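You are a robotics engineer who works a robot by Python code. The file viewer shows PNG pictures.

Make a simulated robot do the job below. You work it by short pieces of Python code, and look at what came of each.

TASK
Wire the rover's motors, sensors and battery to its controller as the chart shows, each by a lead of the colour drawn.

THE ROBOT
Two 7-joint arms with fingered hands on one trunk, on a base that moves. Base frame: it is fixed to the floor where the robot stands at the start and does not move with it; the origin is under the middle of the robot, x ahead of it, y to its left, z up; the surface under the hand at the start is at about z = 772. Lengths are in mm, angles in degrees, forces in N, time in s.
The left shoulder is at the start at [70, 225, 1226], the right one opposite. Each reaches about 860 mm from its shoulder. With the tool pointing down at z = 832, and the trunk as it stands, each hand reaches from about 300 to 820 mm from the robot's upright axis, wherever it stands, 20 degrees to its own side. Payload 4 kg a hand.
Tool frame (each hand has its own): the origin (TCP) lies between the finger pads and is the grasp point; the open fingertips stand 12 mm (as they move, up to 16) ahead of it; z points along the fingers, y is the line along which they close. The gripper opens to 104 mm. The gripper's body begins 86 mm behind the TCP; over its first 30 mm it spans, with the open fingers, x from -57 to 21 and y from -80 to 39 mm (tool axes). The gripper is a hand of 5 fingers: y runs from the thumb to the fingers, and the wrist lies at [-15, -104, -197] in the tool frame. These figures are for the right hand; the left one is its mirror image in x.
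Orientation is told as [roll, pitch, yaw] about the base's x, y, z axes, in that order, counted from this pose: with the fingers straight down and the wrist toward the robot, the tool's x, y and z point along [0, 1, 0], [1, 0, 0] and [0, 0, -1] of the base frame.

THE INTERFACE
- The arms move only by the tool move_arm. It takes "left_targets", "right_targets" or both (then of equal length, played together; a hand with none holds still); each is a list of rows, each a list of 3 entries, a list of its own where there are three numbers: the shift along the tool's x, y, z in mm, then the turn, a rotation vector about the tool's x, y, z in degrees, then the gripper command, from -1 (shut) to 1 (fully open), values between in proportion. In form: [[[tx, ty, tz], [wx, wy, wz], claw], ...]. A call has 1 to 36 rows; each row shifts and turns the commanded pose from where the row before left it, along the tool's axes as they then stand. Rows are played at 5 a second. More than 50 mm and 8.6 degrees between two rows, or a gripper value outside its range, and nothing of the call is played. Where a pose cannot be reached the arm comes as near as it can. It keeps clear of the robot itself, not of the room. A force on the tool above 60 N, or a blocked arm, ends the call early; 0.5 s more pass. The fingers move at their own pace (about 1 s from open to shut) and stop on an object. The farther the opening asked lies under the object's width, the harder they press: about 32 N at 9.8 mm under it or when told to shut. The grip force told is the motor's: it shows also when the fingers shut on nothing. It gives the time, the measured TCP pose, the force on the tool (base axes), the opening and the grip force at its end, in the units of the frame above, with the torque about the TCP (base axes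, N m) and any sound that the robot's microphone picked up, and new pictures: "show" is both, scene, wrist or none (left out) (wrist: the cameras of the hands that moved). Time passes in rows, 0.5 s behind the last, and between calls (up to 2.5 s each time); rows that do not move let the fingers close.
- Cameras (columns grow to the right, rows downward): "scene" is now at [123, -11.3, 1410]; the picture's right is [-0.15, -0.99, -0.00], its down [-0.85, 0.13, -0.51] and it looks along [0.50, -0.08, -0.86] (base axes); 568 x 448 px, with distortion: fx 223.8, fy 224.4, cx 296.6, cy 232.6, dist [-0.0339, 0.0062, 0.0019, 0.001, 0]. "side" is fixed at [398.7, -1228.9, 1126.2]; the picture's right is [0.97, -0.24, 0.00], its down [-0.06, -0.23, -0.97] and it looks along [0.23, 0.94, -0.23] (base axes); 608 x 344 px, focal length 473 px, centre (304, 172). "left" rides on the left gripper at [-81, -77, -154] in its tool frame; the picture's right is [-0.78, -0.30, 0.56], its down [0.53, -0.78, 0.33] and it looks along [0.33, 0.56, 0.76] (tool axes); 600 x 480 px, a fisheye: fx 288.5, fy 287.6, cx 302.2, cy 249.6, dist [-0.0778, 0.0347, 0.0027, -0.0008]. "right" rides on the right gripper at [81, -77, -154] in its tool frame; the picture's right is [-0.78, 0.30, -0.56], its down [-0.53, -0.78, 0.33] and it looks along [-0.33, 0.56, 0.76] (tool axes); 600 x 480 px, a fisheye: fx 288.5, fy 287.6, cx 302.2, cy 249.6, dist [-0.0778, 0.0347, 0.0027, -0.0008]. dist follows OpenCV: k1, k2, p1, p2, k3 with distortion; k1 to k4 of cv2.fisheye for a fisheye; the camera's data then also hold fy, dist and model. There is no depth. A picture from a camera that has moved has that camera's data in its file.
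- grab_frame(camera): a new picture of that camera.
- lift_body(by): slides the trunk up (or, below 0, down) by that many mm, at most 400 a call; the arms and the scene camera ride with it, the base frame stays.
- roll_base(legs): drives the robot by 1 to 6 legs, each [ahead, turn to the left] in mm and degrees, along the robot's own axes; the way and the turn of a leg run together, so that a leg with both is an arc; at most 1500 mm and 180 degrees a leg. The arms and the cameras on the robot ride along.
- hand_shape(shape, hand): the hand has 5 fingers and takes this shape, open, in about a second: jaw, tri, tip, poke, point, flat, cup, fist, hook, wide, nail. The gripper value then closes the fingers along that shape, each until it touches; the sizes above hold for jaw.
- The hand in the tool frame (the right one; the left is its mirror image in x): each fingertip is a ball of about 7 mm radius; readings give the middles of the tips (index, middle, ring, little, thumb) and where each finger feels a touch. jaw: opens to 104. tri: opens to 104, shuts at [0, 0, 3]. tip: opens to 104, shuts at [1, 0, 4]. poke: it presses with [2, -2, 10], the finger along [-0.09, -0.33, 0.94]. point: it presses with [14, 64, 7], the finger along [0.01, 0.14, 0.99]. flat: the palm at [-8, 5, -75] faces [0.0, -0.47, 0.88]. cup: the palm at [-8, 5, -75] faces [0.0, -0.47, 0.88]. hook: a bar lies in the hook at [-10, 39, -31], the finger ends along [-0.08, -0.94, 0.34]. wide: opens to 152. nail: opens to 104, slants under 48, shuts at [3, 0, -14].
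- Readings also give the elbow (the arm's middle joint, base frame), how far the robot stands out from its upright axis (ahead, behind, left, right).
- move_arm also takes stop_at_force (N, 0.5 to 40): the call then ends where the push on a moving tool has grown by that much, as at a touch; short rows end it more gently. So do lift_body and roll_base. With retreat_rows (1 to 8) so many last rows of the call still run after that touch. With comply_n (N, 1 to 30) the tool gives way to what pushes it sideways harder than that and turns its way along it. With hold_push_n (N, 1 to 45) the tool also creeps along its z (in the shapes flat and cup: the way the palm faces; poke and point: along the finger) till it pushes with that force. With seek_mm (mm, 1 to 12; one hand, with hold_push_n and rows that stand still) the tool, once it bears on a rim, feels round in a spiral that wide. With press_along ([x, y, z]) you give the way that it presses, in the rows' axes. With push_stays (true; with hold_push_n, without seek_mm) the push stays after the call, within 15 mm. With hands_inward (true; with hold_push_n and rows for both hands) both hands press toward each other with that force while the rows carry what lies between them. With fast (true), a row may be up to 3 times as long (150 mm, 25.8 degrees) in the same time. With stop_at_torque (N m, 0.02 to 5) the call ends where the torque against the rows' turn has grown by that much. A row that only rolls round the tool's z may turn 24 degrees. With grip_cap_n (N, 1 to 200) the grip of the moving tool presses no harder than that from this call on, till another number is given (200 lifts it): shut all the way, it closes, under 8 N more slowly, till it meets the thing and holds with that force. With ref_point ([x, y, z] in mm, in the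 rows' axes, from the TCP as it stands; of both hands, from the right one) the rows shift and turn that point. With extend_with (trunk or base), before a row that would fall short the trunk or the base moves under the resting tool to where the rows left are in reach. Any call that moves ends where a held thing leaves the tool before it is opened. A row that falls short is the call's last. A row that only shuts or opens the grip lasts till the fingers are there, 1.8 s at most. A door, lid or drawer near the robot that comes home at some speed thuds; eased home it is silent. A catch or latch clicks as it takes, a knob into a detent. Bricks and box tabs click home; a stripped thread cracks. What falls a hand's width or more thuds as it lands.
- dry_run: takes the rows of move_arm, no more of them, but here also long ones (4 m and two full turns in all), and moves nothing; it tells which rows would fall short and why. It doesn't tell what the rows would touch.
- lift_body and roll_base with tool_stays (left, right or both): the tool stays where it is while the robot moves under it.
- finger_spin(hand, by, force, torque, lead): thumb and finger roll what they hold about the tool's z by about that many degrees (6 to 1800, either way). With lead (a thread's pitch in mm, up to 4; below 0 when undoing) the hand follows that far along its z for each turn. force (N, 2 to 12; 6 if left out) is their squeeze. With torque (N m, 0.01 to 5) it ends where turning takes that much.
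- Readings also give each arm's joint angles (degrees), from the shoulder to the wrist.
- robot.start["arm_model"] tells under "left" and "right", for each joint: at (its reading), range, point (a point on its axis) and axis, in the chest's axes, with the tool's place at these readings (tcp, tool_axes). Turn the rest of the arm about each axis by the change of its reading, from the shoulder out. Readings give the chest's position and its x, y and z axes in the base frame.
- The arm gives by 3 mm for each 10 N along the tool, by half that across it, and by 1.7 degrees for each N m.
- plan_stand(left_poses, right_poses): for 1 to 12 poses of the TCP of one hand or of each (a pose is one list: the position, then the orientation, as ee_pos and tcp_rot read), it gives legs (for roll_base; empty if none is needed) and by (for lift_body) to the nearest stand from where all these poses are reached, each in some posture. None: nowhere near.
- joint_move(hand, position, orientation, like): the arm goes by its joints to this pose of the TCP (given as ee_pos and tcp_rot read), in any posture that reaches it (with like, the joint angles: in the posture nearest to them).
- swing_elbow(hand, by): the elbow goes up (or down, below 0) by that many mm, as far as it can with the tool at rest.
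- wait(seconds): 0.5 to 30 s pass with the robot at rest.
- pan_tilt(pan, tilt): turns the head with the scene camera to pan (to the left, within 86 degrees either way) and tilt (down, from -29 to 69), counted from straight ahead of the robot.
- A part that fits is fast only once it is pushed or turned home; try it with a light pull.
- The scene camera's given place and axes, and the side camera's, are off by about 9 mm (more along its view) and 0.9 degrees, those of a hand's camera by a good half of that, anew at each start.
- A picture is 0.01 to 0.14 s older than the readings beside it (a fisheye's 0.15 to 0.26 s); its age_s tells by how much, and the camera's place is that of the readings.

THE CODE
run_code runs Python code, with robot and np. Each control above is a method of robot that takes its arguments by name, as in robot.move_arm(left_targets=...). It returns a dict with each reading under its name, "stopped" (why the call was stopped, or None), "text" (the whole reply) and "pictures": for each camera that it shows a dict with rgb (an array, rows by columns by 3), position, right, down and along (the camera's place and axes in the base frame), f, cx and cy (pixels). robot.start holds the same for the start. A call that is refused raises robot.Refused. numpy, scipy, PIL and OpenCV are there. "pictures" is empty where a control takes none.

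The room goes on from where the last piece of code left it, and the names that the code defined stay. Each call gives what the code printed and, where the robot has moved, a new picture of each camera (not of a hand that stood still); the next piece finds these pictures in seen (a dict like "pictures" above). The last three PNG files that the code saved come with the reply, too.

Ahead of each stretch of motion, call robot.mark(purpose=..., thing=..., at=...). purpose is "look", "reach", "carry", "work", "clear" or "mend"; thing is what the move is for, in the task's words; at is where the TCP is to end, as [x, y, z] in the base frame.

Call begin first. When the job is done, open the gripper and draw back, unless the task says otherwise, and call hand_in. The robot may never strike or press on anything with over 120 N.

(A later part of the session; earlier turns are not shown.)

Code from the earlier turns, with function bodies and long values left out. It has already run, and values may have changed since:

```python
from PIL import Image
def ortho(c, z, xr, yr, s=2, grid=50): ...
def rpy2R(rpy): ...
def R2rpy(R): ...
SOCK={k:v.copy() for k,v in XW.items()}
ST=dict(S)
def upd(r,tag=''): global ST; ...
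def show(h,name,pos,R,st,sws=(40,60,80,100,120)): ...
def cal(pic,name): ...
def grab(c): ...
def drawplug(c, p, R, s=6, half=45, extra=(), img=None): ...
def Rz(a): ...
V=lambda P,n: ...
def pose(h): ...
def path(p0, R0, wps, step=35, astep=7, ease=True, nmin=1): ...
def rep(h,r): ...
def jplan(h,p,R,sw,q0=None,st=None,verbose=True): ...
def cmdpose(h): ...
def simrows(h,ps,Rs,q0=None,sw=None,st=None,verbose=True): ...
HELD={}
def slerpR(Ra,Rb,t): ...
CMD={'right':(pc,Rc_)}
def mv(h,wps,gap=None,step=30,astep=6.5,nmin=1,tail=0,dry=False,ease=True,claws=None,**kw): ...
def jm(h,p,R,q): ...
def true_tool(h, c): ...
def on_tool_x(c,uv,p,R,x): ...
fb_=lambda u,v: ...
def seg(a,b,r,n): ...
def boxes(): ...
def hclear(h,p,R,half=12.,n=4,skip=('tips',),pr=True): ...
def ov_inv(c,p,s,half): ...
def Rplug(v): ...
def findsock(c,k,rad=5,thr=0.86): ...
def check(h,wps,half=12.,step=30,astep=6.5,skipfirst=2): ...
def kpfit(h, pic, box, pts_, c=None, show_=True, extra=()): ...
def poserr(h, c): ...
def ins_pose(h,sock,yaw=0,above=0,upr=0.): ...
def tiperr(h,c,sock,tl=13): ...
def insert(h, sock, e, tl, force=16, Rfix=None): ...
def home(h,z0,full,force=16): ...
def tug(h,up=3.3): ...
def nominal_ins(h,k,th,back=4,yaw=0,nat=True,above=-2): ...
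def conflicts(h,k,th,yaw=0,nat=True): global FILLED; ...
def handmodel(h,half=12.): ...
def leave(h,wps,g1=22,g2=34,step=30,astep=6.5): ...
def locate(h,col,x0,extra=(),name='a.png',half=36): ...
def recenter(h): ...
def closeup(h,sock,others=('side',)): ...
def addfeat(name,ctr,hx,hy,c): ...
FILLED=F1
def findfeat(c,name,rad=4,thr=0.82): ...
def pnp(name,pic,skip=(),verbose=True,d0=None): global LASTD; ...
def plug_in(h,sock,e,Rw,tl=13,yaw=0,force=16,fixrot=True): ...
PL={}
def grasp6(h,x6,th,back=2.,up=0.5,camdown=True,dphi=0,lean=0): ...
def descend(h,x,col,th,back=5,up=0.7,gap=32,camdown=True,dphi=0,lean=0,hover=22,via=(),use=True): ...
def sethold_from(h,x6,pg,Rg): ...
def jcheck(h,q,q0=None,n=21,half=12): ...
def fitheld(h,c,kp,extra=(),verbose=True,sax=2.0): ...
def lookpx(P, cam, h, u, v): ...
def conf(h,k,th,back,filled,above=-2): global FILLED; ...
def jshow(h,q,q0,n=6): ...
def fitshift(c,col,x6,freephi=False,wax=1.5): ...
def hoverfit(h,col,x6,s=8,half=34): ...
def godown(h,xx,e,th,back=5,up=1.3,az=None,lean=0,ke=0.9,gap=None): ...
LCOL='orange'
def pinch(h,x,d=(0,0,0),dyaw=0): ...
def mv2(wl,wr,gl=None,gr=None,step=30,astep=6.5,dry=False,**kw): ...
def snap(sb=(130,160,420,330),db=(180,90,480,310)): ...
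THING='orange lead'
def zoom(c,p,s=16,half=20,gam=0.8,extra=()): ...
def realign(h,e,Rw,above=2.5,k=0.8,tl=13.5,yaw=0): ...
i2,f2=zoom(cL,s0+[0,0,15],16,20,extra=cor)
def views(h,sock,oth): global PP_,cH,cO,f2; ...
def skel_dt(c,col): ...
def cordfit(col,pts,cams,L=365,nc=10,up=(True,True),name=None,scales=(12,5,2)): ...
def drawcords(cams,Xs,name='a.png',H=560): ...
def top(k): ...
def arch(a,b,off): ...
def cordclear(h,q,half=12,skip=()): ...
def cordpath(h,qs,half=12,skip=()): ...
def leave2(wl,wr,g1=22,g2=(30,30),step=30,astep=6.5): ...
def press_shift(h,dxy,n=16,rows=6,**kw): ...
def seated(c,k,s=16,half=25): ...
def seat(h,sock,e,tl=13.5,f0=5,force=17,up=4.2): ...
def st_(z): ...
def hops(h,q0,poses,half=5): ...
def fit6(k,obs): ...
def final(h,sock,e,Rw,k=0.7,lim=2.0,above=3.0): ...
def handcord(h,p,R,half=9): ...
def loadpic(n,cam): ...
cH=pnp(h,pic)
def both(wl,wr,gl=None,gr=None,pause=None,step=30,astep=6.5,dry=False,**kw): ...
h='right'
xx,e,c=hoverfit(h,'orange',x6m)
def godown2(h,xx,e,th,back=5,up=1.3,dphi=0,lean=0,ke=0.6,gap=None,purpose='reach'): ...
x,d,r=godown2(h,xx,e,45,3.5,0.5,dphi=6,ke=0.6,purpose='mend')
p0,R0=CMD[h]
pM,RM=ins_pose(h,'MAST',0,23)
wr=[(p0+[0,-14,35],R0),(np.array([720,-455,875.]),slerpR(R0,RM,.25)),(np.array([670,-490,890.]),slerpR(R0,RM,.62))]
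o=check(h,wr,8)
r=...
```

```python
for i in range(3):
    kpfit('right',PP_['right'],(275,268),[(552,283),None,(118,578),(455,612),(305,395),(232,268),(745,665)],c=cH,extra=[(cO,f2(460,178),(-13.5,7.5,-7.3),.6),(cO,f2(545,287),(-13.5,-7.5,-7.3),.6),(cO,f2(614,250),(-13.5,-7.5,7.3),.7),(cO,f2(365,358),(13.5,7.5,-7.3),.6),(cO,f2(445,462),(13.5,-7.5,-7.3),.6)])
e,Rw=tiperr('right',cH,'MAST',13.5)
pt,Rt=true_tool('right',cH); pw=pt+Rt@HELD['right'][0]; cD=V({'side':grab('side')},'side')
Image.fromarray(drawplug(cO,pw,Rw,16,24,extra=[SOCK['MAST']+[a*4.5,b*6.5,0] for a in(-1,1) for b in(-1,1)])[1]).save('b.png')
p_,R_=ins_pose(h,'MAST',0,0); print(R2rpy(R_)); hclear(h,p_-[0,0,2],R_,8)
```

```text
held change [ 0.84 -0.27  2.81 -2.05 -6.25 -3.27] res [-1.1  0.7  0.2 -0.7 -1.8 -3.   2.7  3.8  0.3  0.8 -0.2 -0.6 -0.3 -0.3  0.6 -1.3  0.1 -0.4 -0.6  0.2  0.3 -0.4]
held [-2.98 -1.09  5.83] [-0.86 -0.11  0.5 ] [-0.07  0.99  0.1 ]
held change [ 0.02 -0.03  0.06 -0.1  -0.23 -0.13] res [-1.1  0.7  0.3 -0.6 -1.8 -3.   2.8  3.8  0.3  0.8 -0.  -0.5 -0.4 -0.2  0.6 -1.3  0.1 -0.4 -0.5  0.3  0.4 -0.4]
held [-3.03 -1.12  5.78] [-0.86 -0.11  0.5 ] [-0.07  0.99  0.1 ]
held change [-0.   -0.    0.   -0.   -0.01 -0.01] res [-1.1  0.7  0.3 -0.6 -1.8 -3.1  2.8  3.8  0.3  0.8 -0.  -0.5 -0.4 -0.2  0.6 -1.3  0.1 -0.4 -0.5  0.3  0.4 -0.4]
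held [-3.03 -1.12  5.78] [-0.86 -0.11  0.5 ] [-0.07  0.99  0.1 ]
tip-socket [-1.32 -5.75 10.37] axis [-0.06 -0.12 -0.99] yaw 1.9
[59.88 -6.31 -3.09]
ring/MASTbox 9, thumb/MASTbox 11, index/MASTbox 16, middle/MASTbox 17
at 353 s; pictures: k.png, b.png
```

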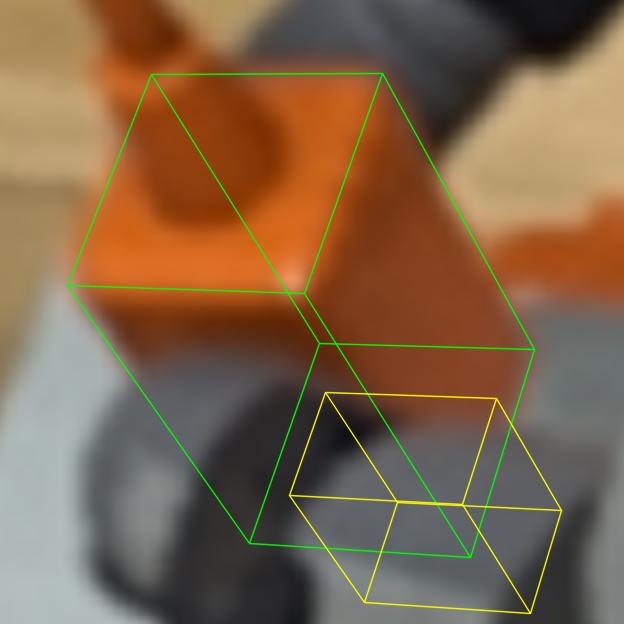

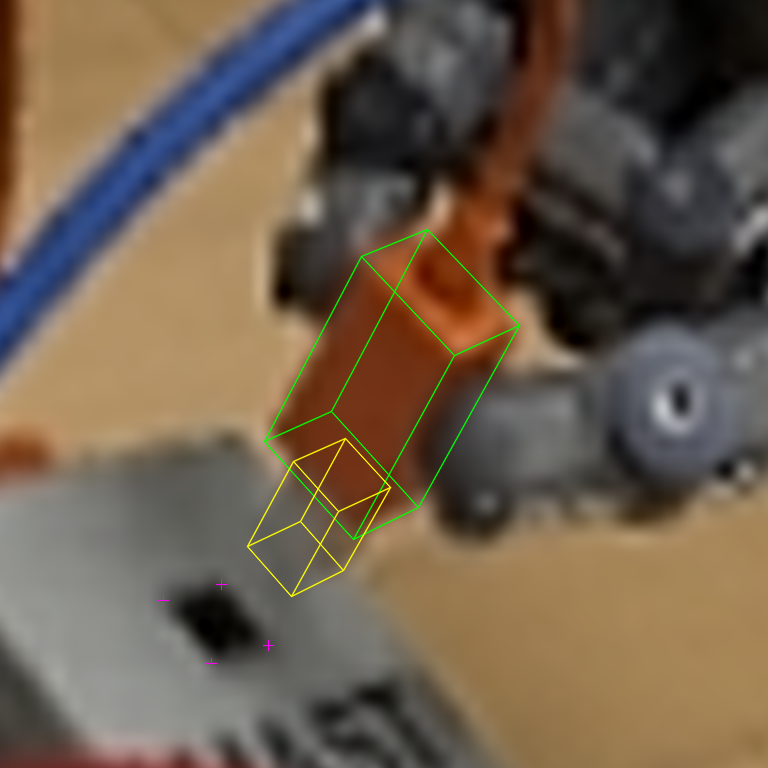

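```python
robot.mark(purpose='mend',thing='orange lead for MAST',at=(CMD[h][0]-[e[0],e[1],e[2]+13.5]).tolist())
r=realign(h,e,Rw,above=3.0,k=0.85); grab(h); grab(h); views('right','MAST','left'); e,Rw=tiperr('right',cH,'MAST',13.5)
pt,Rt=true_tool('right',cH); pw=pt+Rt@HELD['right'][0]
Image.fromarray(np.hstack([drawplug(cO,pw,Rw,16,24,extra=[SOCK['MAST']+[a*4.5,b*6.5,0] for a in(-1,1) for b in(-1,1)])[1],drawplug(cH,pw,Rw,16,24)[1]])).save('b.png')
```

```text
t 354.1 stop: None | pos [ 585.5 -494.7  845.2] rpy [59.1 -5.9 -2.4] F [-0.3, 0.0, 0.1] gap 11.6 11.9
   q [-21.7, 33.9, -4.9, 94.1, 115.2, -35.9, -32.4] sw 35 clear 108/222 chest z 1310.1
    right_touch : [[0.5, 8.1, 2.9], None, None, None, [-0.2, -8.4, 3.0]]
    right joints allow a turn about the tool's z of : [10.0, -150.0]
pnp right 13 ['EDGE', 'RANGE'] [-1.01  0.03  1.03 -0.06  0.25  0.1 ] res med 0.06 max 0.25
pnp left 23 ['1', '2', '3', 'RANGE', 'TILT'] [ 0.3  -0.94  0.71 -0.12  0.18  0.  ] res med 0.06 max 0.42
[0.2, 12.1, 4.2] [0.7, -13.4, 3.6]
tip-socket [0.67 0.3  3.03] axis [-0.01 -0.01 -1.  ] yaw 0.3
at 354 s; pictures: scene, right, side, a.png, b.png
```

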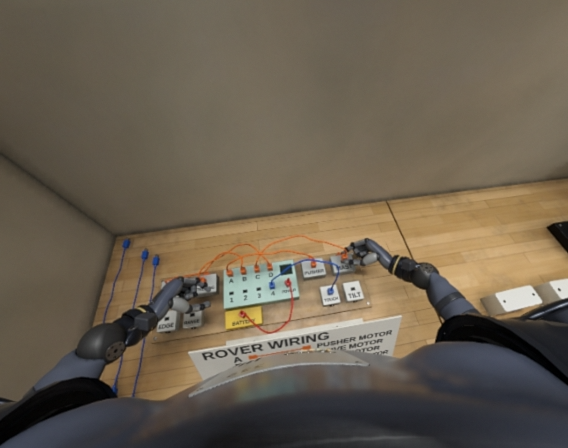

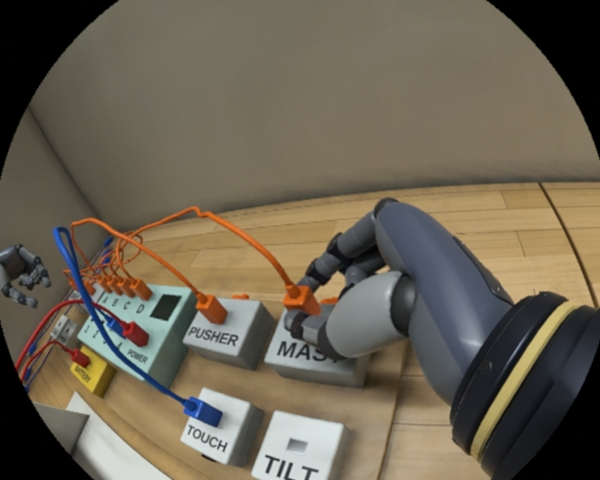

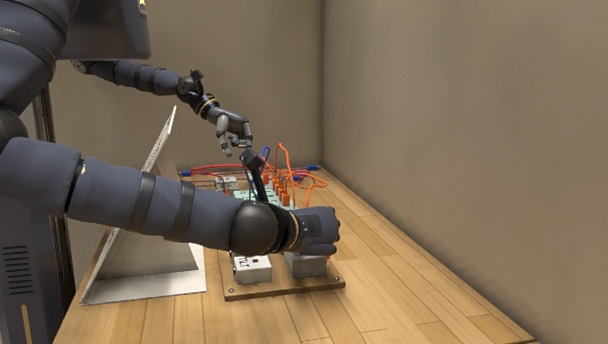

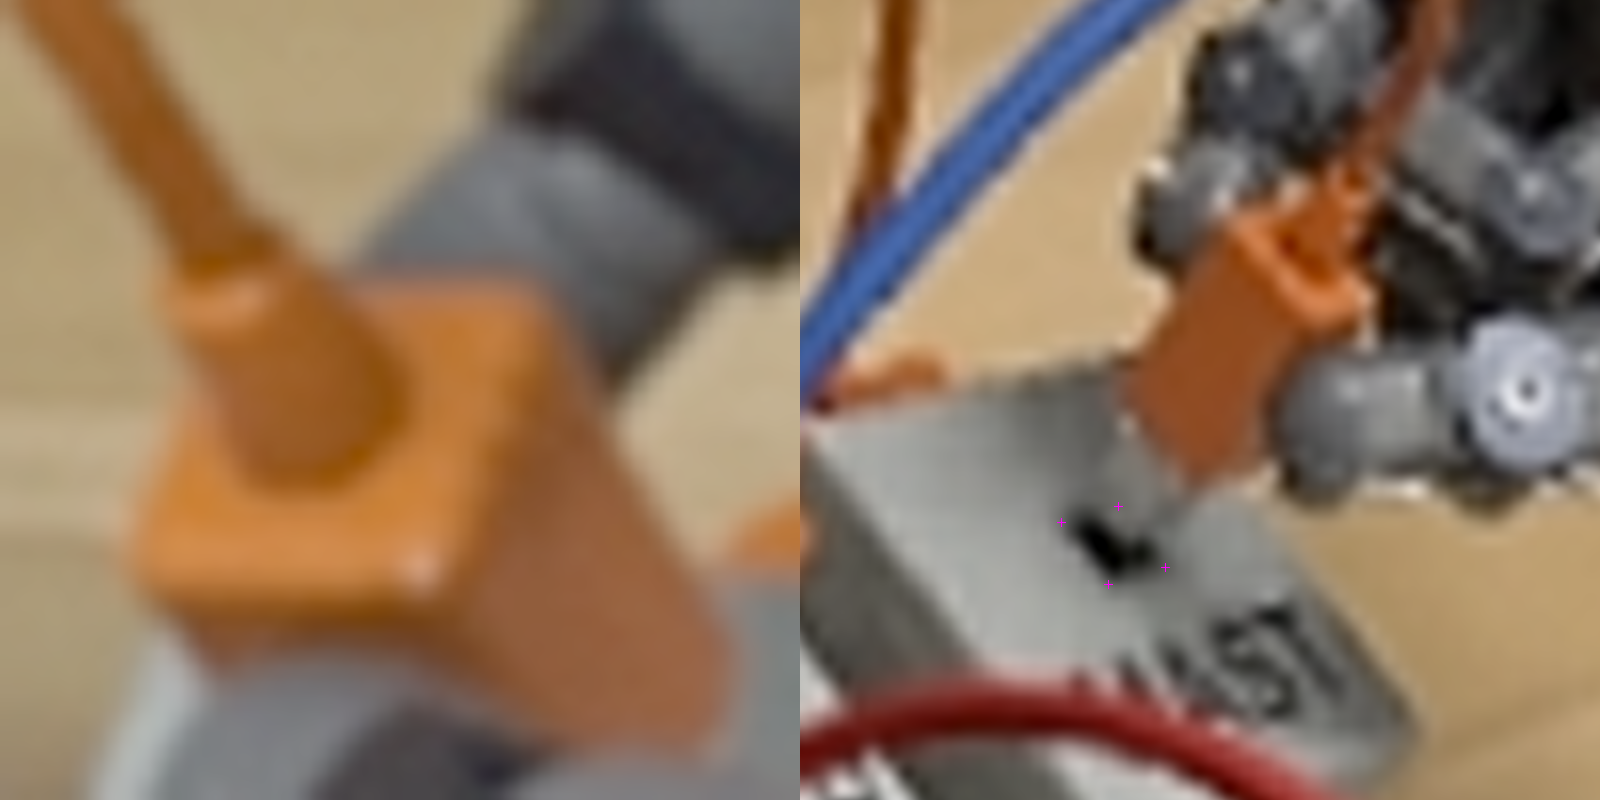

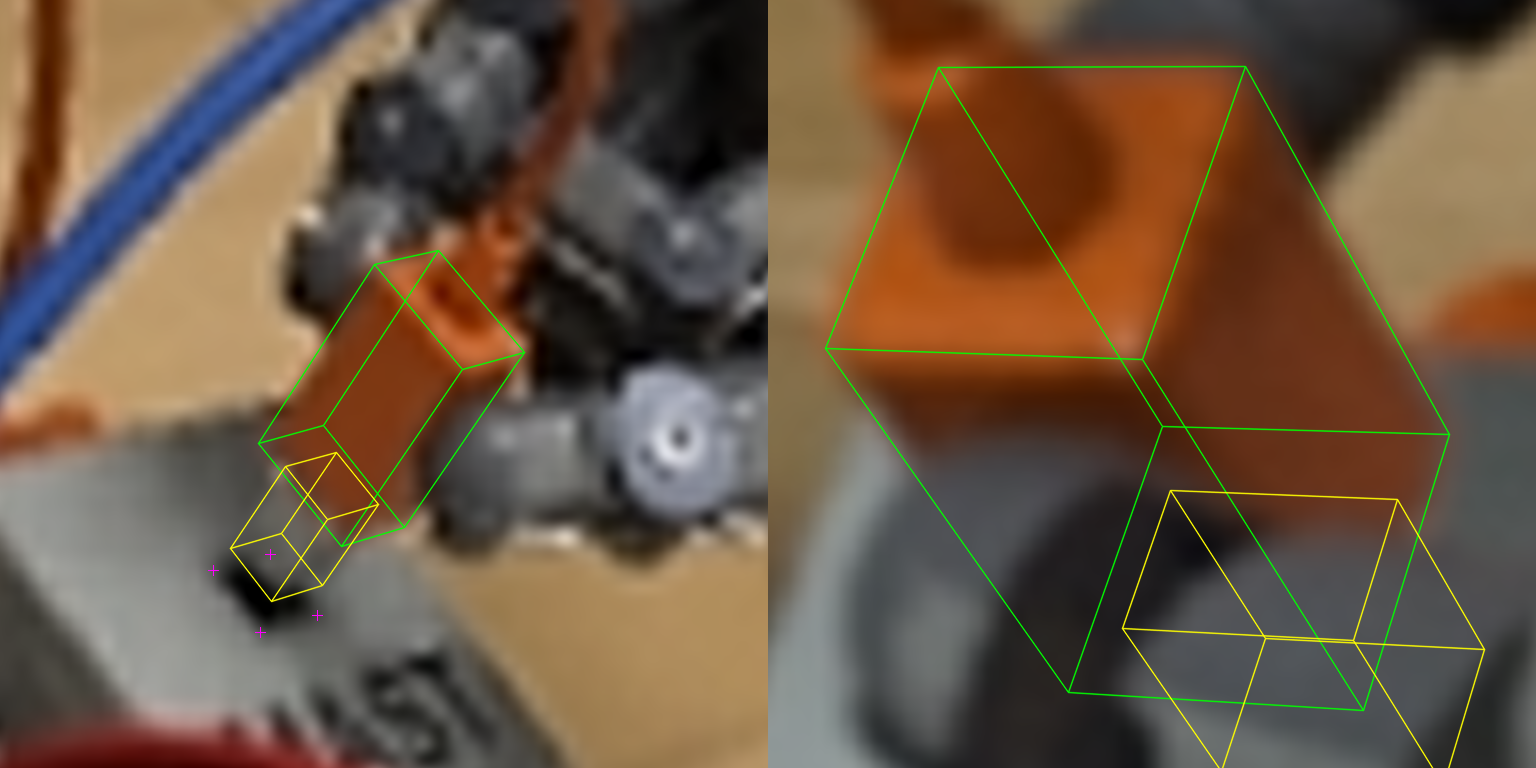

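```python
ok=seat(h,'MAST',e*[.8,0,1]+[0,0,.5],f0=6); print(ok,FILLED)
```

```text
t 356.5 stop: stopped in row 9 (right hand): the force on the tool changed by as much as was asked; the commanded pose now lies on the row's line, as far along as the tool got | pos [ 585.8 -495.   831.8] rpy [59.1 -5.9 -2.4] F [1.3, 0.8, 1.7] gap 11.8 11.9
   q [-20.9, 32.1, -4.7, 91.2, 115.6, -37.4, -35.0] sw 33 clear 107/223 chest z 1310.0
    right_touch : [[1.3, 8.7, 3.8], None, None, None, [0.9, -8.5, 2.4]]
    right joints allow a turn about the tool's z of : [10.0, -140.0]
    stopped in row 9 (right hand) : the force on the tool changed by as much as was asked; the commanded pose now lies on the row's line, as far along as the tool got
   tip in 9.9 of 13.5
t 358.1 stop: None | pos [ 584.3 -494.7  825.2] rpy [59.6 -6.3 -2.5] F [-1.5, -0.6, 16.2] gap 9.5 31.7
   q [-20.0, 30.7, -4.2, 88.8, 116.4, -39.2, -37.2] sw 31 clear 104/222 chest z 1310.8
    left_mean force : [-0.11, -0.02, -0.23]
    right_mean force : [-1.35, 0.17, 9.93]
    right_touch : [[0.7, 9.2, 3.9], None, None, None, [1.9, -6.8, 2.9]]
    right joints allow a turn about the tool's z of : [20.0, -140.0]
    heard : snap
   sank 6.6 cmd [ 585.01 -494.65  817.04]
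   total 20.0 of 17.0
t 358.8 stop: None | pos [ 583.2 -493.9  828. ] rpy [59.1 -5.7 -2.5] F [-2.0, 1.4, -6.5] gap 9.0 31.5
   q [-20.8, 31.7, -4.6, 90.8, 115.2, -37.7, -35.1] sw 32 clear 105/223 chest z 1309.8
    right_touch : [[0.7, 9.2, 3.1], None, None, None, [-0.4, -6.6, 2.7]]
    right joints allow a turn about the tool's z of : [10.0, -140.0]
True {'C', 'POW', 'BAT', 'MAST', 'STEER', 'D', 'B', 'PUSH', 'A', '4', 'DRIVE', 'TOUCH'}
at 359 s; pictures: scene, right, side
```

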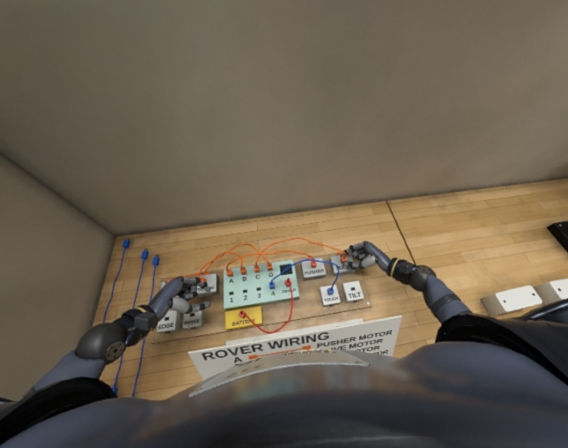

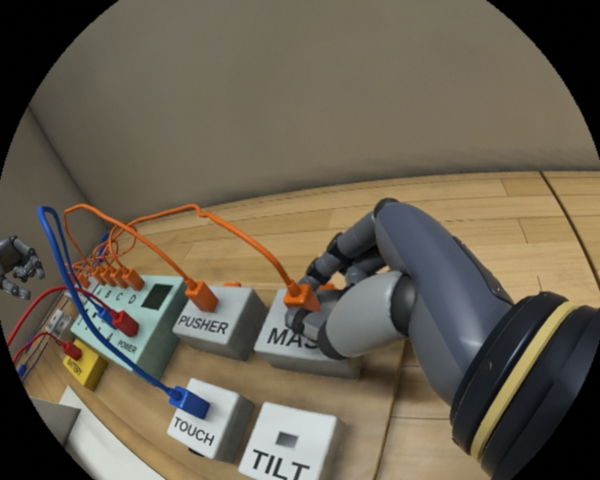

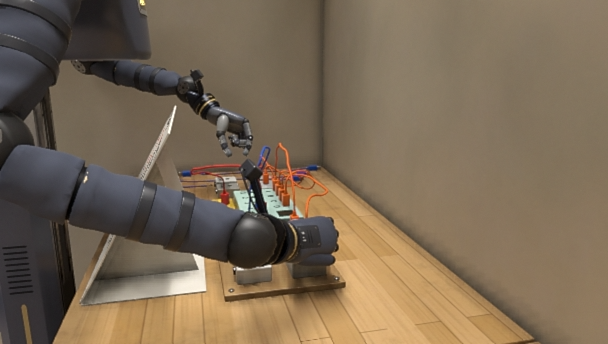

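```python
h='right'; p0,R0=CMD[h]
wps=[(p0+[0,-24,20],R0),(np.array([600,-510,900.]),rpy2R([42,-2,0])),(np.array([615,-470,945.]),rpy2R([27,0,0]))]
o=check(h,wps,12); cordpath(h,[a[0] for a in o],12,skip=('C',))
robot.mark(purpose='clear',thing=THING,at=wps[-1][0].tolist())
r=leave(h,wps,22,28,step=25)
THING='blue lead'; LCOL='blue'
P={c:grab(c) for c in('scene','side','left','right')}; cS=pnp('scene',P['scene']); cR=pnp('right',P['right']); cL=pnp('left',P['left']); cD=V(P,'side')
Image.fromarray(ortho(cS,766,(230,850),(-20,330),2)).save('a.png')
```

```text
n 8 ok True end [ -6.  51. -19. 127.  37. -52.  50.] sw 51 clear min [104. 185.] end [104. 185.] maxstep 30.0 min|j6| 19.0
every row is in reach
hand min (('thumb', 'MASTrelief'), np.float64(27.670597599682125)) row 2 of 8
other arm 382
  cords: 4 84(thumb@7), A 98(tips@7), POW 179(tips@7), D 223(tips@7)
t 362.7 stop: None | pos [ 615.7 -469.3  945.6] rpy [27.1  0.5  0. ] F [-0.6, 0.2, -0.3] gap 26.4 0.0
   q [-6.3, 49.4, -17.7, 126.9, 38.6, -53.0, 48.2] sw 49 clear 104/183 chest z 1311.6
    right joints allow a turn about the tool's z of : [70.0, -30.0]
pnp scene 6 ['1', '2', '3', 'EDGE', 'RANGE', 'TILT'] [ 0.37 -0.16 -0.29 -0.02 -0.02  0.04] res med 0.03 max 0.07
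pnp right 22 ['1', '2', 'TILT'] [0.79 0.06 0.79 0.03 0.03 0.04] res med 0.04 max 0.31
pnp left 23 ['1', '2', '3', 'RANGE', 'TILT'] [ 0.35 -1.5   1.21 -0.17  0.1   0.12] res med 0.06 max 0.34
at 363 s; pictures: scene, right, side, a.png
```

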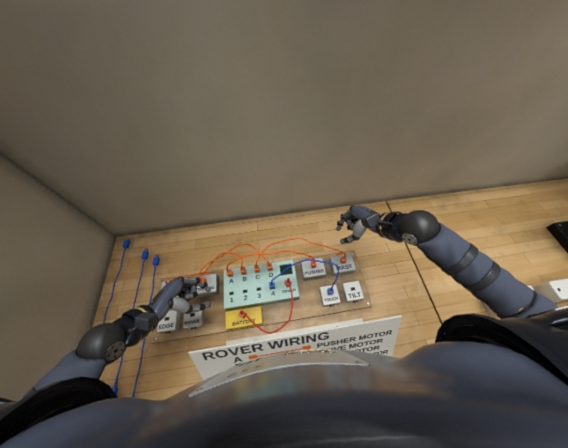

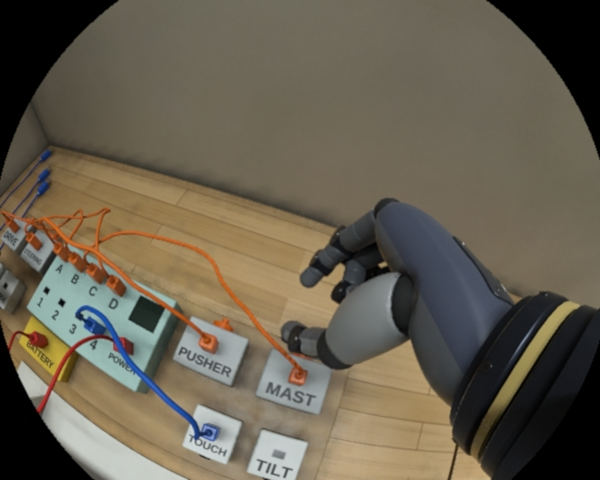

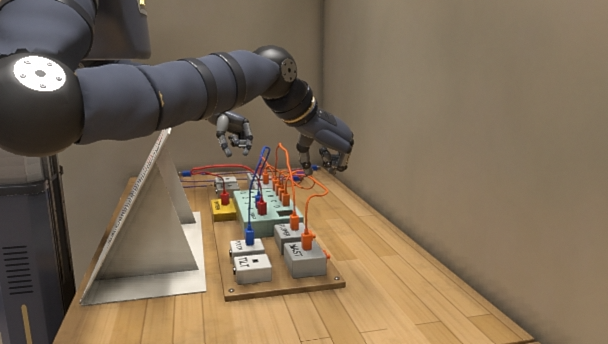

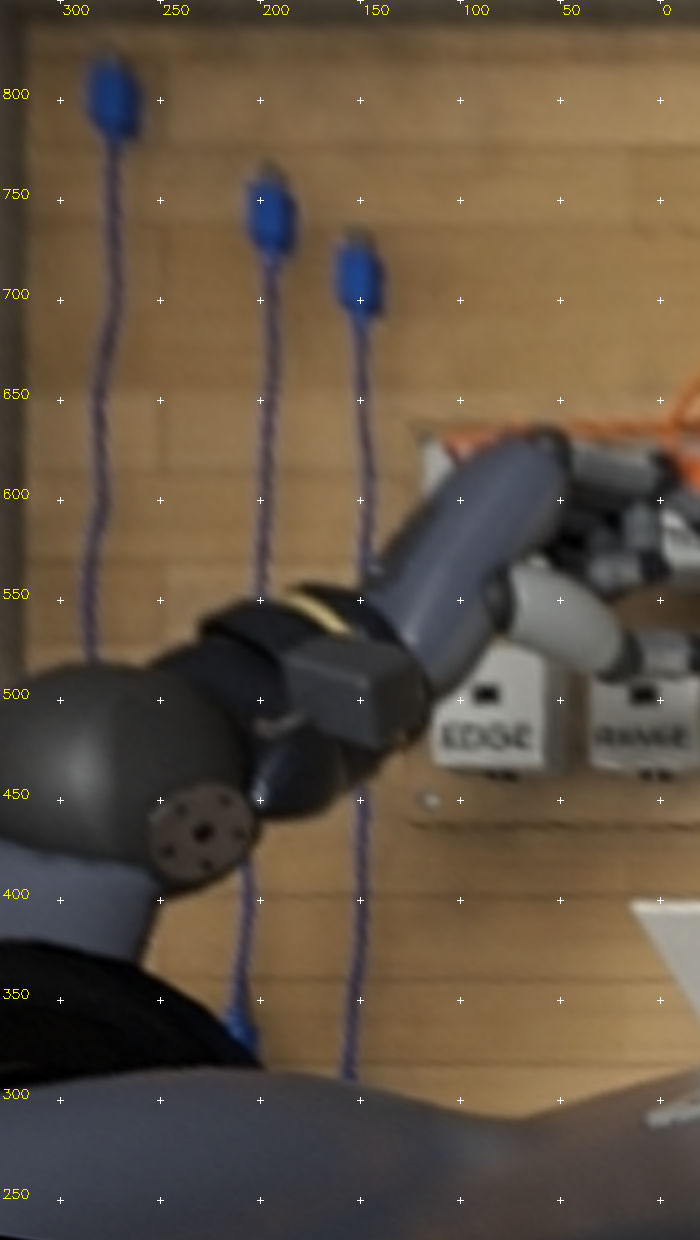

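```python
h='left'
for nm in('L1n','L2n'):
  x6=np.r_[PL[nm][:3],0,0,PL[nm][3]]
  for th,dphi in((44,0),(40,0),(44,-10),(42,10)):
    p,R=grasp6(h,x6,th,3.5,1.2,True,dphi,0); print(nm,th,dphi,end=' '); hclear(h,p,R,14,n=4)
    for z in(1309,1350,1380,1410): show(h,'   %d'%z,p,R,st_(z),(-20,0,10,20,30,40,60))
for k in('RANGE','EDGE','3','2','1'):
    p,R=nominal_ins(h,k,46,3.5); print(k,end=' '); hclear(h,p,R,9,n=4)
    for z in(1309,1380): show(h,'   %d'%z,p,R,st_(z),(0,20,30,40,60,80))
```

```text
L1n 44 0 thumb/table 7, index/table 9, cam/EDGEbox 13, bracket/EDGEbox 24
l    1309 -20:29/125 0:67/125 10:84/125 20:97/125 60:122/78 [ -31.   12.    9.  105.  -29. -108.   66.]
l    1350 -20:34/125 0:68/125 10:83/125 20:96/125 30:105/125 40:112/125 60:121/91 [ -29.   19.   -0.   95.  -21. -106.   78.]
l    1380 -20:37/125 0:69/125 10:83/125 20:94/125 30:104/125 40:111/125 60:120/103 [ -26.   18.   -2.   88.  -21. -102.   80.]
l    1410 -20:41/125 0:70/125 10:82/125 20:93/125 30:102/125 40:109/125 60:118/117 [-23.  18.  -4.  80. -21. -98.  83.]
L1n 40 0 thumb/table 7, index/table 9, cam/EDGEbox 26, middle/table 30
l    1309 -20:34/125 0:71/125 10:85/125 20:97/125 30:105/125 40:111/125 60:117/75 [ -34.   19.    4.  107.  -20. -109.   76.]
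l    1350 -20:39/125 0:72/125 10:85/125 20:96/125 30:104/125 40:110/125 60:116/88 [ -31.   19.    1.   98.  -20. -104.   80.]
l    1380 -20:43/125 0:72/125 10:85/125 20:95/125 30:103/125 40:109/125 60:115/99 [-29.  18.  -1.  91. -20. -99.  82.]
l    1410 -20:46/125 0:73/125 10:84/125 20:94/125 30:102/125 40:108/125 60:115/112 [-26.  18.  -3.  83. -20. -95.  85.]
L1n 44 -10 thumb/table 7, index/table 9, cam/EDGEbox 16, cam/RANGEbox 23
l    1309 -20:25/132 0:57/132 10:69/132 20:80/132 30:88/132 40:93/132 60:97/81 [ -35.   18.    0.  107.  -28. -106.   69.]
l    1350 -20:29/132 0:57/132 10:69/132 20:79/132 30:86/132 40:91/132 60:97/95 [ -32.   18.   -2.   98.  -27. -101.   73.]
l    1380 -20:32/132 0:58/132 10:69/132 20:78/132 30:85/132 40:90/132 60:96/107 [-29.  17.  -3.  91. -27. -97.  76.]
l    1410 -20:35/132 0:58/132 10:68/132 20:77/132 30:84/132 40:89/132 60:95/120 [-26.  16.  -5.  83. -27. -93.  79.]
L1n 42 10 thumb/table 7, index/table 9, cam/EDGEbox 22, middle/table 30
l    1309 -20:37/115 0:81/115 10:99/115 60:144/72 [ -29.   13.   11.  103.  -23. -113.   72.]
l    1350 -20:43/115 0:82/115 10:99/115 20:113/115 30:124/115 40:133/115 60:143/85 [ -27.   20.    2.   94.  -13. -110.   84.]
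l    1380 -20:47/115 0:83/115 10:98/115 20:112/115 30:122/115 40:131/115 60:141/97 [ -25.   19.    0.   87.  -13. -105.   86.]
l    1410 -20:51/115 0:83/115 10:98/115 20:110/115 30:120/115 40:128/115 60:139/111 [ -21.   19.   -1.   79.  -13. -100.   88.]
L2n 44 0 thumb/table 7, index/table 9, cam/EDGEbox 23, bracket/EDGEbox 29
l    1309 -20:44/70 0:95/70 10:117/70 20:136/70 30:150/70 40:162/70 60:175/68 [ -27.   23.    7.   98.  -19. -108.   67.]
l    1350 -20:52/70 0:97/70 10:117/70 20:134/70 30:147/70 40:158/70 60:173/70 [ -24.   22.    4.   89.  -20. -102.   71.]
l    1380 -20:57/70 0:98/70 10:116/70 20:132/70 30:145/70 40:156/70 60:170/70 [-21.  21.   2.  81. -20. -98.  74.]
l    1410 -20:62/70 0:99/70 10:115/70 20:130/70 30:142/70 40:152/70 60:167/70 [-18.  21.   0.  73. -20. -93.  77.]
L2n 40 0 thumb/table 7, index/table 9, middle/table 30, cam/EDGEbox 32
l    1309 -20:49/70 0:99/70 10:120/70 20:137/70 30:151/70 40:161/70 60:172/65 [ -29.   22.    9.  101.  -18. -105.   70.]
l    1350 -20:57/70 0:101/70 10:120/70 20:136/70 30:148/70 40:158/70 60:170/70 [-26.  22.   6.  92. -19. -99.  73.]
l    1380 -20:62/70 0:102/70 10:119/70 20:134/70 30:146/70 40:156/70 60:168/70 [-24.  21.   4.  85. -19. -95.  76.]
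l    1410 -20:67/70 0:103/70 10:119/70 20:133/70 30:144/70 40:153/70 60:166/70 [-20.  21.   2.  77. -19. -91.  79.]
L2n 44 -10 thumb/table 7, index/table 9, cam/EDGEbox 14, bracket/EDGEbox 24
l    1309 -20:43/76 0:88/76 10:107/76 20:123/76 30:135/76 40:144/76 60:153/71 [ -31.   21.    6.  102.  -25. -101.   63.]
l    1350 -20:50/76 0:89/76 10:107/76 20:121/76 30:133/76 40:141/76 60:152/76 [-27.  20.   4.  93. -26. -96.  67.]
l    1380 -20:54/76 0:90/76 10:106/76 20:120/76 30:131/76 40:139/76 60:150/76 [-25.  20.   2.  85. -26. -92.  70.]
l    1410 -20:58/76 0:91/76 10:106/76 20:118/76 30:128/76 40:137/76 60:148/76 [-21.  19.  -0.  77. -26. -88.  73.]
L2n 42 10 thumb/table 7, index/table 9, middle/table 30, cam/EDGEbox 45
l    1309 -20:50/60 0:106/60 10:130/60 20:150/60 30:167/60 40:179/60 60:195/60 [ -25.   24.    9.   96.  -13. -112.   74.]
l    1350 -20:58/60 0:108/60 10:129/60 20:148/60 30:163/60 40:176/60 60:192/60 [ -22.   23.    6.   87.  -13. -106.   77.]
l    1380 -20:64/60 0:109/60 10:129/60 20:146/60 30:160/60 40:172/60 60:189/60 [ -19.   23.    4.   79.  -13. -101.   80.]
l    1410 -20:70/60 0:110/60 10:128/60 20:143/60 30:157/60 40:168/60 60:184/60 [-16.  22.   2.  71. -13. -96.  82.]
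RANGE little/EDGEbox 10, thumb/RANGEbox 12, ring/EDGEbox 13, index/RANGEbox 16
l    1309 0:131/130 20:131/130 30:131/130 40:131/119 60:131/61 80:131/21 [-41.  37.   7. 102. 106. -36. -30.]
l    1380 0:131/130 20:131/130 30:131/130 40:131/130 60:131/78 80:131/43 [-32.  35.  -2.  86. 117. -36. -47.]
EDGE thumb/EDGEbox 12, index/EDGEbox 16, ring/EDGEbox 20, middle/EDGEbox 21
l    1309 0:166/55 20:199/55 30:203/55 40:203/55 60:203/54 80:203/18 [-40.  40.  14.  92. 116. -46. -39.]
l    1380 0:178/55 20:203/55 30:203/55 40:203/55 60:203/55 80:203/39 [-30.  38.   4.  76. 123. -46. -53.]
3 little/ctrl 10, thumb/ctrl 12, ring/ctrl 13, middle/Bplug 16
l    1309 0:-5/263 20:18/232 30:27/192 40:35/156 60:45/100 80:50/70 [-23.  31. -26. 113.  35. -23.  37.]
l    1380 0:-5/263 20:14/242 30:23/206 40:30/174 60:41/124 80:48/98 [-19.  28. -30.  97.  53. -14.  16.]
2 little/ctrl 10, thumb/ctrl 12, ring/ctrl 13, middle/Aplug 16
l    1309 0:25/263 20:51/220 30:55/179 40:55/143 60:55/84 80:55/51 [-26.  34. -19. 112.  52. -24.  22.]
l    1380 0:26/263 20:48/229 30:55/193 40:55/160 60:55/109 80:55/79 [-21.  30. -24.  97.  73. -17.  -3.]
1 palm/STEERrelief 12, thumb/ctrl 12, little/STEERbox 14, palm/STEERplug 14
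l    1309 0:56/250 20:60/209 30:60/169 40:60/132 60:60/72 80:60/38 [-29.  36. -12. 111.  68. -25.   7.]
l    1380 0:58/250 20:60/217 30:60/182 40:60/149 60:60/96 80:60/65 [-24.  32. -18.  95.  89. -21. -18.]
at 363 s; pictures: none, as the robot has not moved
```

```python
st=st_(1355); x6=np.r_[PL['L1n'][:3],0,0,PL['L1n'][3]]; pg,Rg=grasp6(h,x6,43,4.0,1.2,True,0,0); ph=pg+[0,0,22]; print(ph,R2rpy(Rg))
p0,R0=CMD[h]; p0=p0+[0,0,45]; q0=np.array(ST['left_joint angles'])
for wps in([(np.array([460,30,925.]),rpy2R([-12,0,30])),(np.array([360,120,875.]),rpy2R([18,0,70])),(ph+[4,-2,22],slerpR(rpy2R([18,0,70]),Rg,.85)),(ph,Rg)],):
    ps,Rs=path(p0,R0,wps,30,6.5); o=simrows(h,ps,Rs,st=st)
    for a in o[::2]: print(a[0].round(),round(a[2]),np.round(a[3]))
    print(min((hclear(h,p,R,14,pr=False) for p,R in zip(ps,Rs)),key=lambda t:t[1]))
```

```text
[296.41 154.94 794.49] [43.    0.   87.76]
n 20 ok True end [-27.  -0.  18. 100. -41. -97.  59.] sw -6 clear min [62. 83.] end [ 62. 125.] maxstep 8.0 min|j6| 30.0
[-45.  46.   1. 131.  43. -30.  37.] 49 [81. 83.]
[-50.  36.   9. 135.  30. -39.  42.] 39 [ 84. 124.]
[-53.  26.  12. 138.  16. -46.  45.] 30 [ 83. 171.]
[-53.  16.  13. 139.   3. -52.  46.] 20 [ 69. 210.]
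[-51.  10.  13. 139.  -6. -62.  49.] 13 [ 67. 192.]
[-48.   5.  13. 137. -16. -71.  51.] 6 [ 69. 177.]
[-45.   1.  13. 134. -25. -78.  54.] 1 [ 73. 165.]
[-41.  -2.  15. 128. -33. -85.  56.] -3 [ 63. 154.]
[-36.  -1.  17. 119. -36. -92.  55.] -4 [ 67. 138.]
[-29.  -1.  18. 105. -40. -97.  57.] -6 [ 65. 127.]
(('thumb', 'table'), np.float64(28.616616900000736))
at 363 s; pictures: none, as the robot has not moved
```

```python
robot.mark(purpose='reach',thing=THING,at=ph.tolist())
r=upd(robot.lift_body(by=45),'lift')
for h_ in('left','right'): CMD[h_]=cmdpose(h_); rep(h_,r)
q0=np.array(ST['left_joint angles']); R1=slerpR(rpy2R([18,0,70]),Rg,.7)
qs=hops(h,q0,[(np.array([315,146,845.]),R1,28)],14)
o=simrows(h,*path(np.array([315,146,845.]),R1,[(ph,Rg),(pg,Rg)],20),q0=qs[-1])
jshow(h,qs[0],q0,8)
```

```text
t 363.8 stop: None | pos [511.5 -84.3 949.2] rpy [-37.8  -0.3   0.1] F [-0.3, 0.4, 0.5] gap 24.5 0.0
   q [-42.5, 48.4, -1.7, 129.8, 46.3, -27.2, 35.1] sw 52 clear 80/74 chest z 1355.3
t 363.8 stop: None | pos [ 616.  -470.8  990. ] rpy [27.2  0.6  0.2] F [-0.1, -0.2, -0.4] gap 26.4 0.0
   q [-6.2, 49.8, -17.8, 126.9, 38.8, -52.8, 48.4] sw 50 clear 132/183 chest z 1355.3
[ -37.   26.   -1.  116.  -16. -110.   80.] clear [72. 74.] tcp [[509, -85, 950], [483, -41, 891], [451, 13, 849], [411, 69, 826], [365, 116, 826], [315, 146, 845]]
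hand min ('tips', 'EDGEbox') 22 at 0.5 other arm 383
  cords: D 86(index@2), B 88(middle@2), A 100(tips@0), POW 101(tips@1)
n 5 ok True end [ -29.   22.   -4.   95.  -16. -106.   83.] sw 25 clear min [ 90. 125.] end [101. 125.] maxstep 6.0 min|j6| 106.0
  tcp [509. -85. 950.] cam [ 423.  -53. 1135.] wrist [ 404.   48. 1096.]
  tcp [491. -55. 907.] cam [ 436.  -55. 1105.] wrist [ 405.   48. 1085.]
  tcp [470. -19. 871.] cam [ 449.  -52. 1073.] wrist [ 405.   48. 1073.]
  tcp [446.  21. 844.] cam [ 461.  -44. 1039.] wrist [ 405.   47. 1062.]
  tcp [417.  61. 828.] cam [ 470.  -30. 1005.] wrist [ 405.   45. 1050.]
  tcp [385.  98. 824.] cam [476. -10. 974.] wrist [ 404.   42. 1039.]
  tcp [351. 127. 830.] cam [476.  14. 949.] wrist [ 404.   37. 1027.]
  tcp [315. 146. 845.] cam [471.  41. 930.] wrist [ 403.   32. 1016.]
at 364 s; pictures: scene, right, left, side
```

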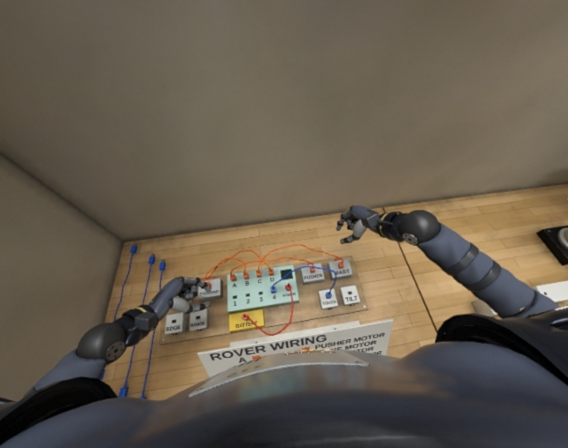

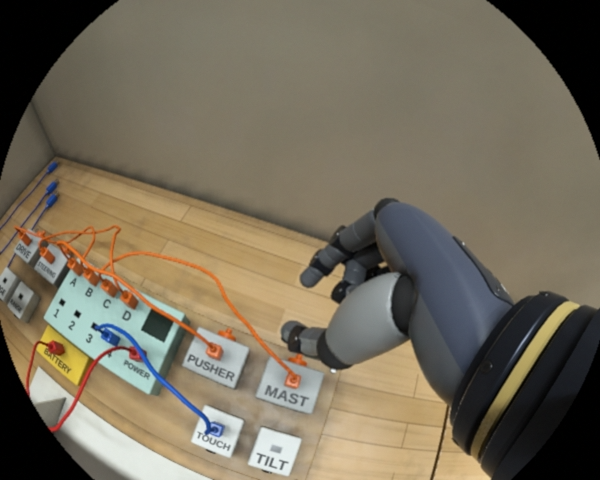

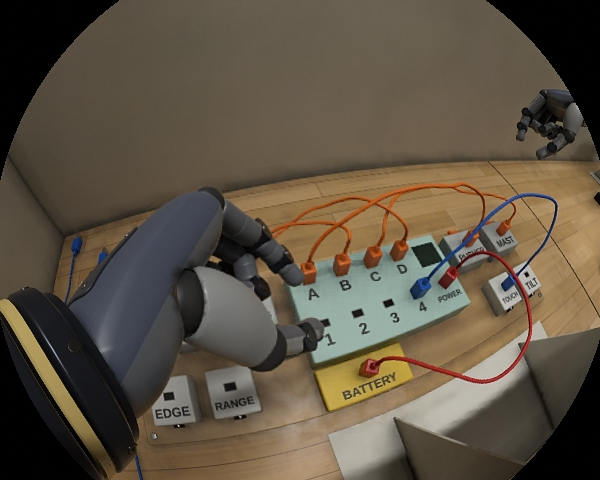

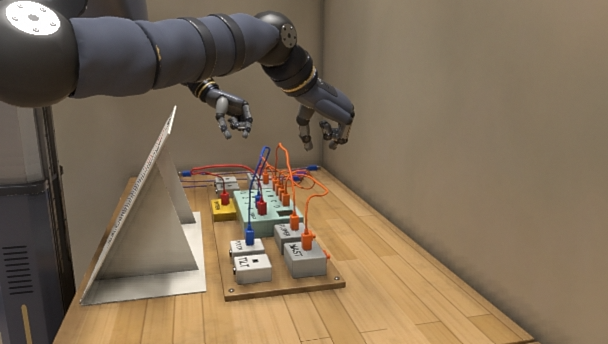

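```python
for pp,RR,sw in(((365,105,890.),rpy2R([16,0,62]),36),((345,125,885.),rpy2R([20,0,70]),32)):
    qs=hops(h,q0,[(np.array(pp),RR,sw)],14)
    o=simrows(h,*path(np.array(pp),RR,[(ph+[6,-3,22],slerpR(RR,Rg,.85)),(ph,Rg),(pg,Rg)],30,6.5),q0=qs[-1]); print([int(a[0][5]) for a in o])
```

```text
[-49.  32.  -5. 134. -21. -94.  84.] clear [45. 74.] tcp [[509, -85, 950], [477, -63, 910], [448, -28, 882], [421, 15, 868], [394, 62, 870], [365, 105, 890]]
hand min ('cam', 'chart') 54 at 0.55 other arm 373
  cords: POW 96(tips@1), D 100(middle@2), A 100(tips@0), B 100(middle@2)
n 8 ok True end [ -29.   23.   -5.   95.  -15. -107.   83.] sw 26 clear min [ 64. 125.] end [102. 125.] maxstep 8.0 min|j6| 96.0
[-95, -99, -102, -104, -107, -109, -108, -106]
[-48.  28.  -0. 132. -19. -98.  83.] clear [56. 74.] tcp [[509, -85, 950], [479, -57, 908], [450, -17, 878], [419, 32, 862], [385, 82, 865], [345, 125, 885]]
hand min ('tips', 'RANGEbox') 52 at 0.55 other arm 377
  cords: D 97(middle@2), POW 98(tips@1), B 98(middle@2), A 100(tips@0)
n 7 ok True end [ -29.   22.   -3.   95.  -17. -106.   82.] sw 25 clear min [ 71. 125.] end [100. 125.] maxstep 8.0 min|j6| 100.0
[-100, -103, -106, -108, -109, -107, -106]
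at 364 s; pictures: none, as the robot has not moved
```

```python
r=jm(h,pp,RR,qs[0])
if not r['stopped']:
    r=mv(h,[(ph+[6,-3,22],slerpR(RR,Rg,.85)),(ph,Rg)],gap=30,grip_cap_n=12); grab(h)
    xx,e,c=hoverfit(h,'blue',x6); print(xx)
```

```text
t 366.0 stop: None | pos [346.2 124.3 884.2] rpy [19.7  0.1 70.2] F [0.5, 0.7, -0.5] gap 24.5 0.0
   q [-48.1, 26.4, 0.9, 131.6, -19.8, -97.1, 81.5] sw 30 clear 71/153 chest z 1355.1
t 367.7 stop: None | pos [298.8 154.1 792.9] rpy [42.7  0.  87.6] F [0.7, -0.5, -0.1] gap 29.9 0.1
   q [-30.7, 21.2, -0.8, 100.4, -17.9, -108.9, 79.1] sw 23 clear 99/126 chest z 1354.8
    left joints allow a turn about the tool's z of : [270.0, -140.0]
seen shift [ 0.79 -1.88 -3.23 -0.02] fit 0.04 servo err [ 2.34 -0.82 -1.62]
[291.11 153.29 765.37   0.     0.   177.74]
at 368 s; pictures: scene, left, side, a.png
```

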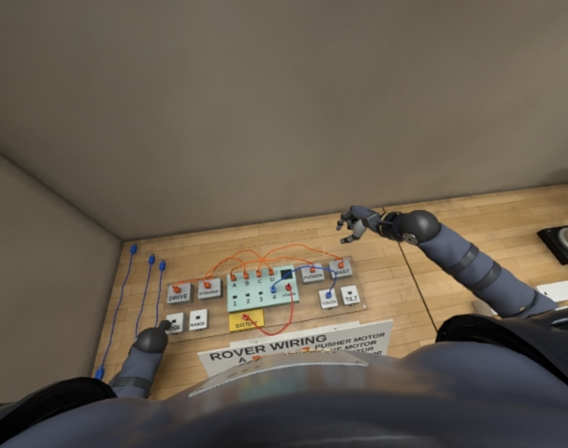

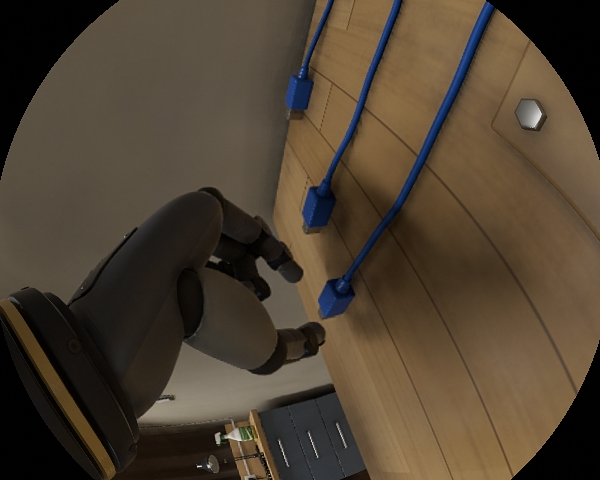

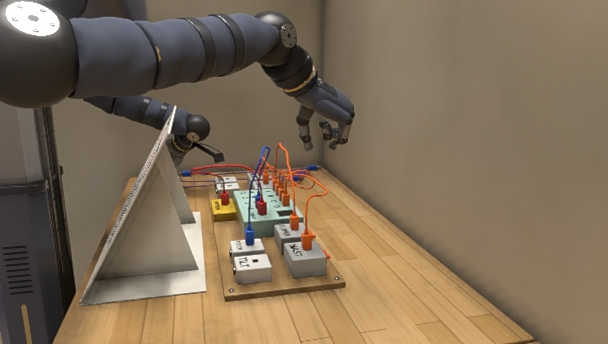

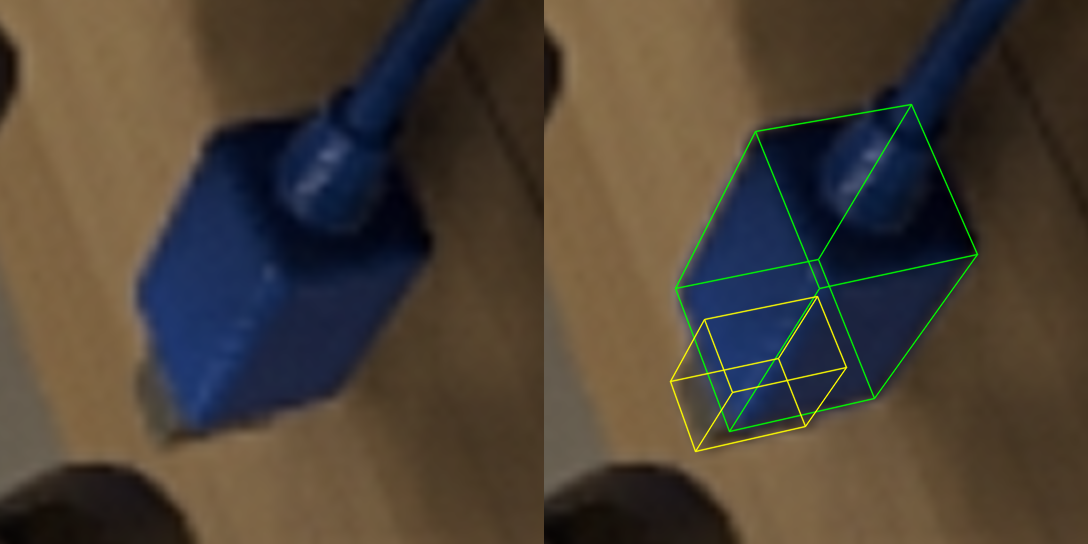

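```python
xx[2]=766.5
x,d,r=godown2(h,xx,e,43,4.0,1.2,dphi=0,ke=0.7)
```

```text
t 369.3 stop: None | pos [296.7 153.9 770.6] rpy [42.9  0.1 87.7] F [0.0, 0.0, 0.2] gap 29.9 0.0
   q [-29.1, 20.6, -2.4, 95.1, -18.0, -105.7, 81.2] sw 23 clear 97/128 chest z 1355.2
    left joints allow a turn about the tool's z of : [270.0, -130.0]
now: shift [ 1.18  1.31 -0.24] fit 0.10 still to go [ 1.65  0.44 -0.41]
at 369 s; pictures: scene, left, side, a.png
```

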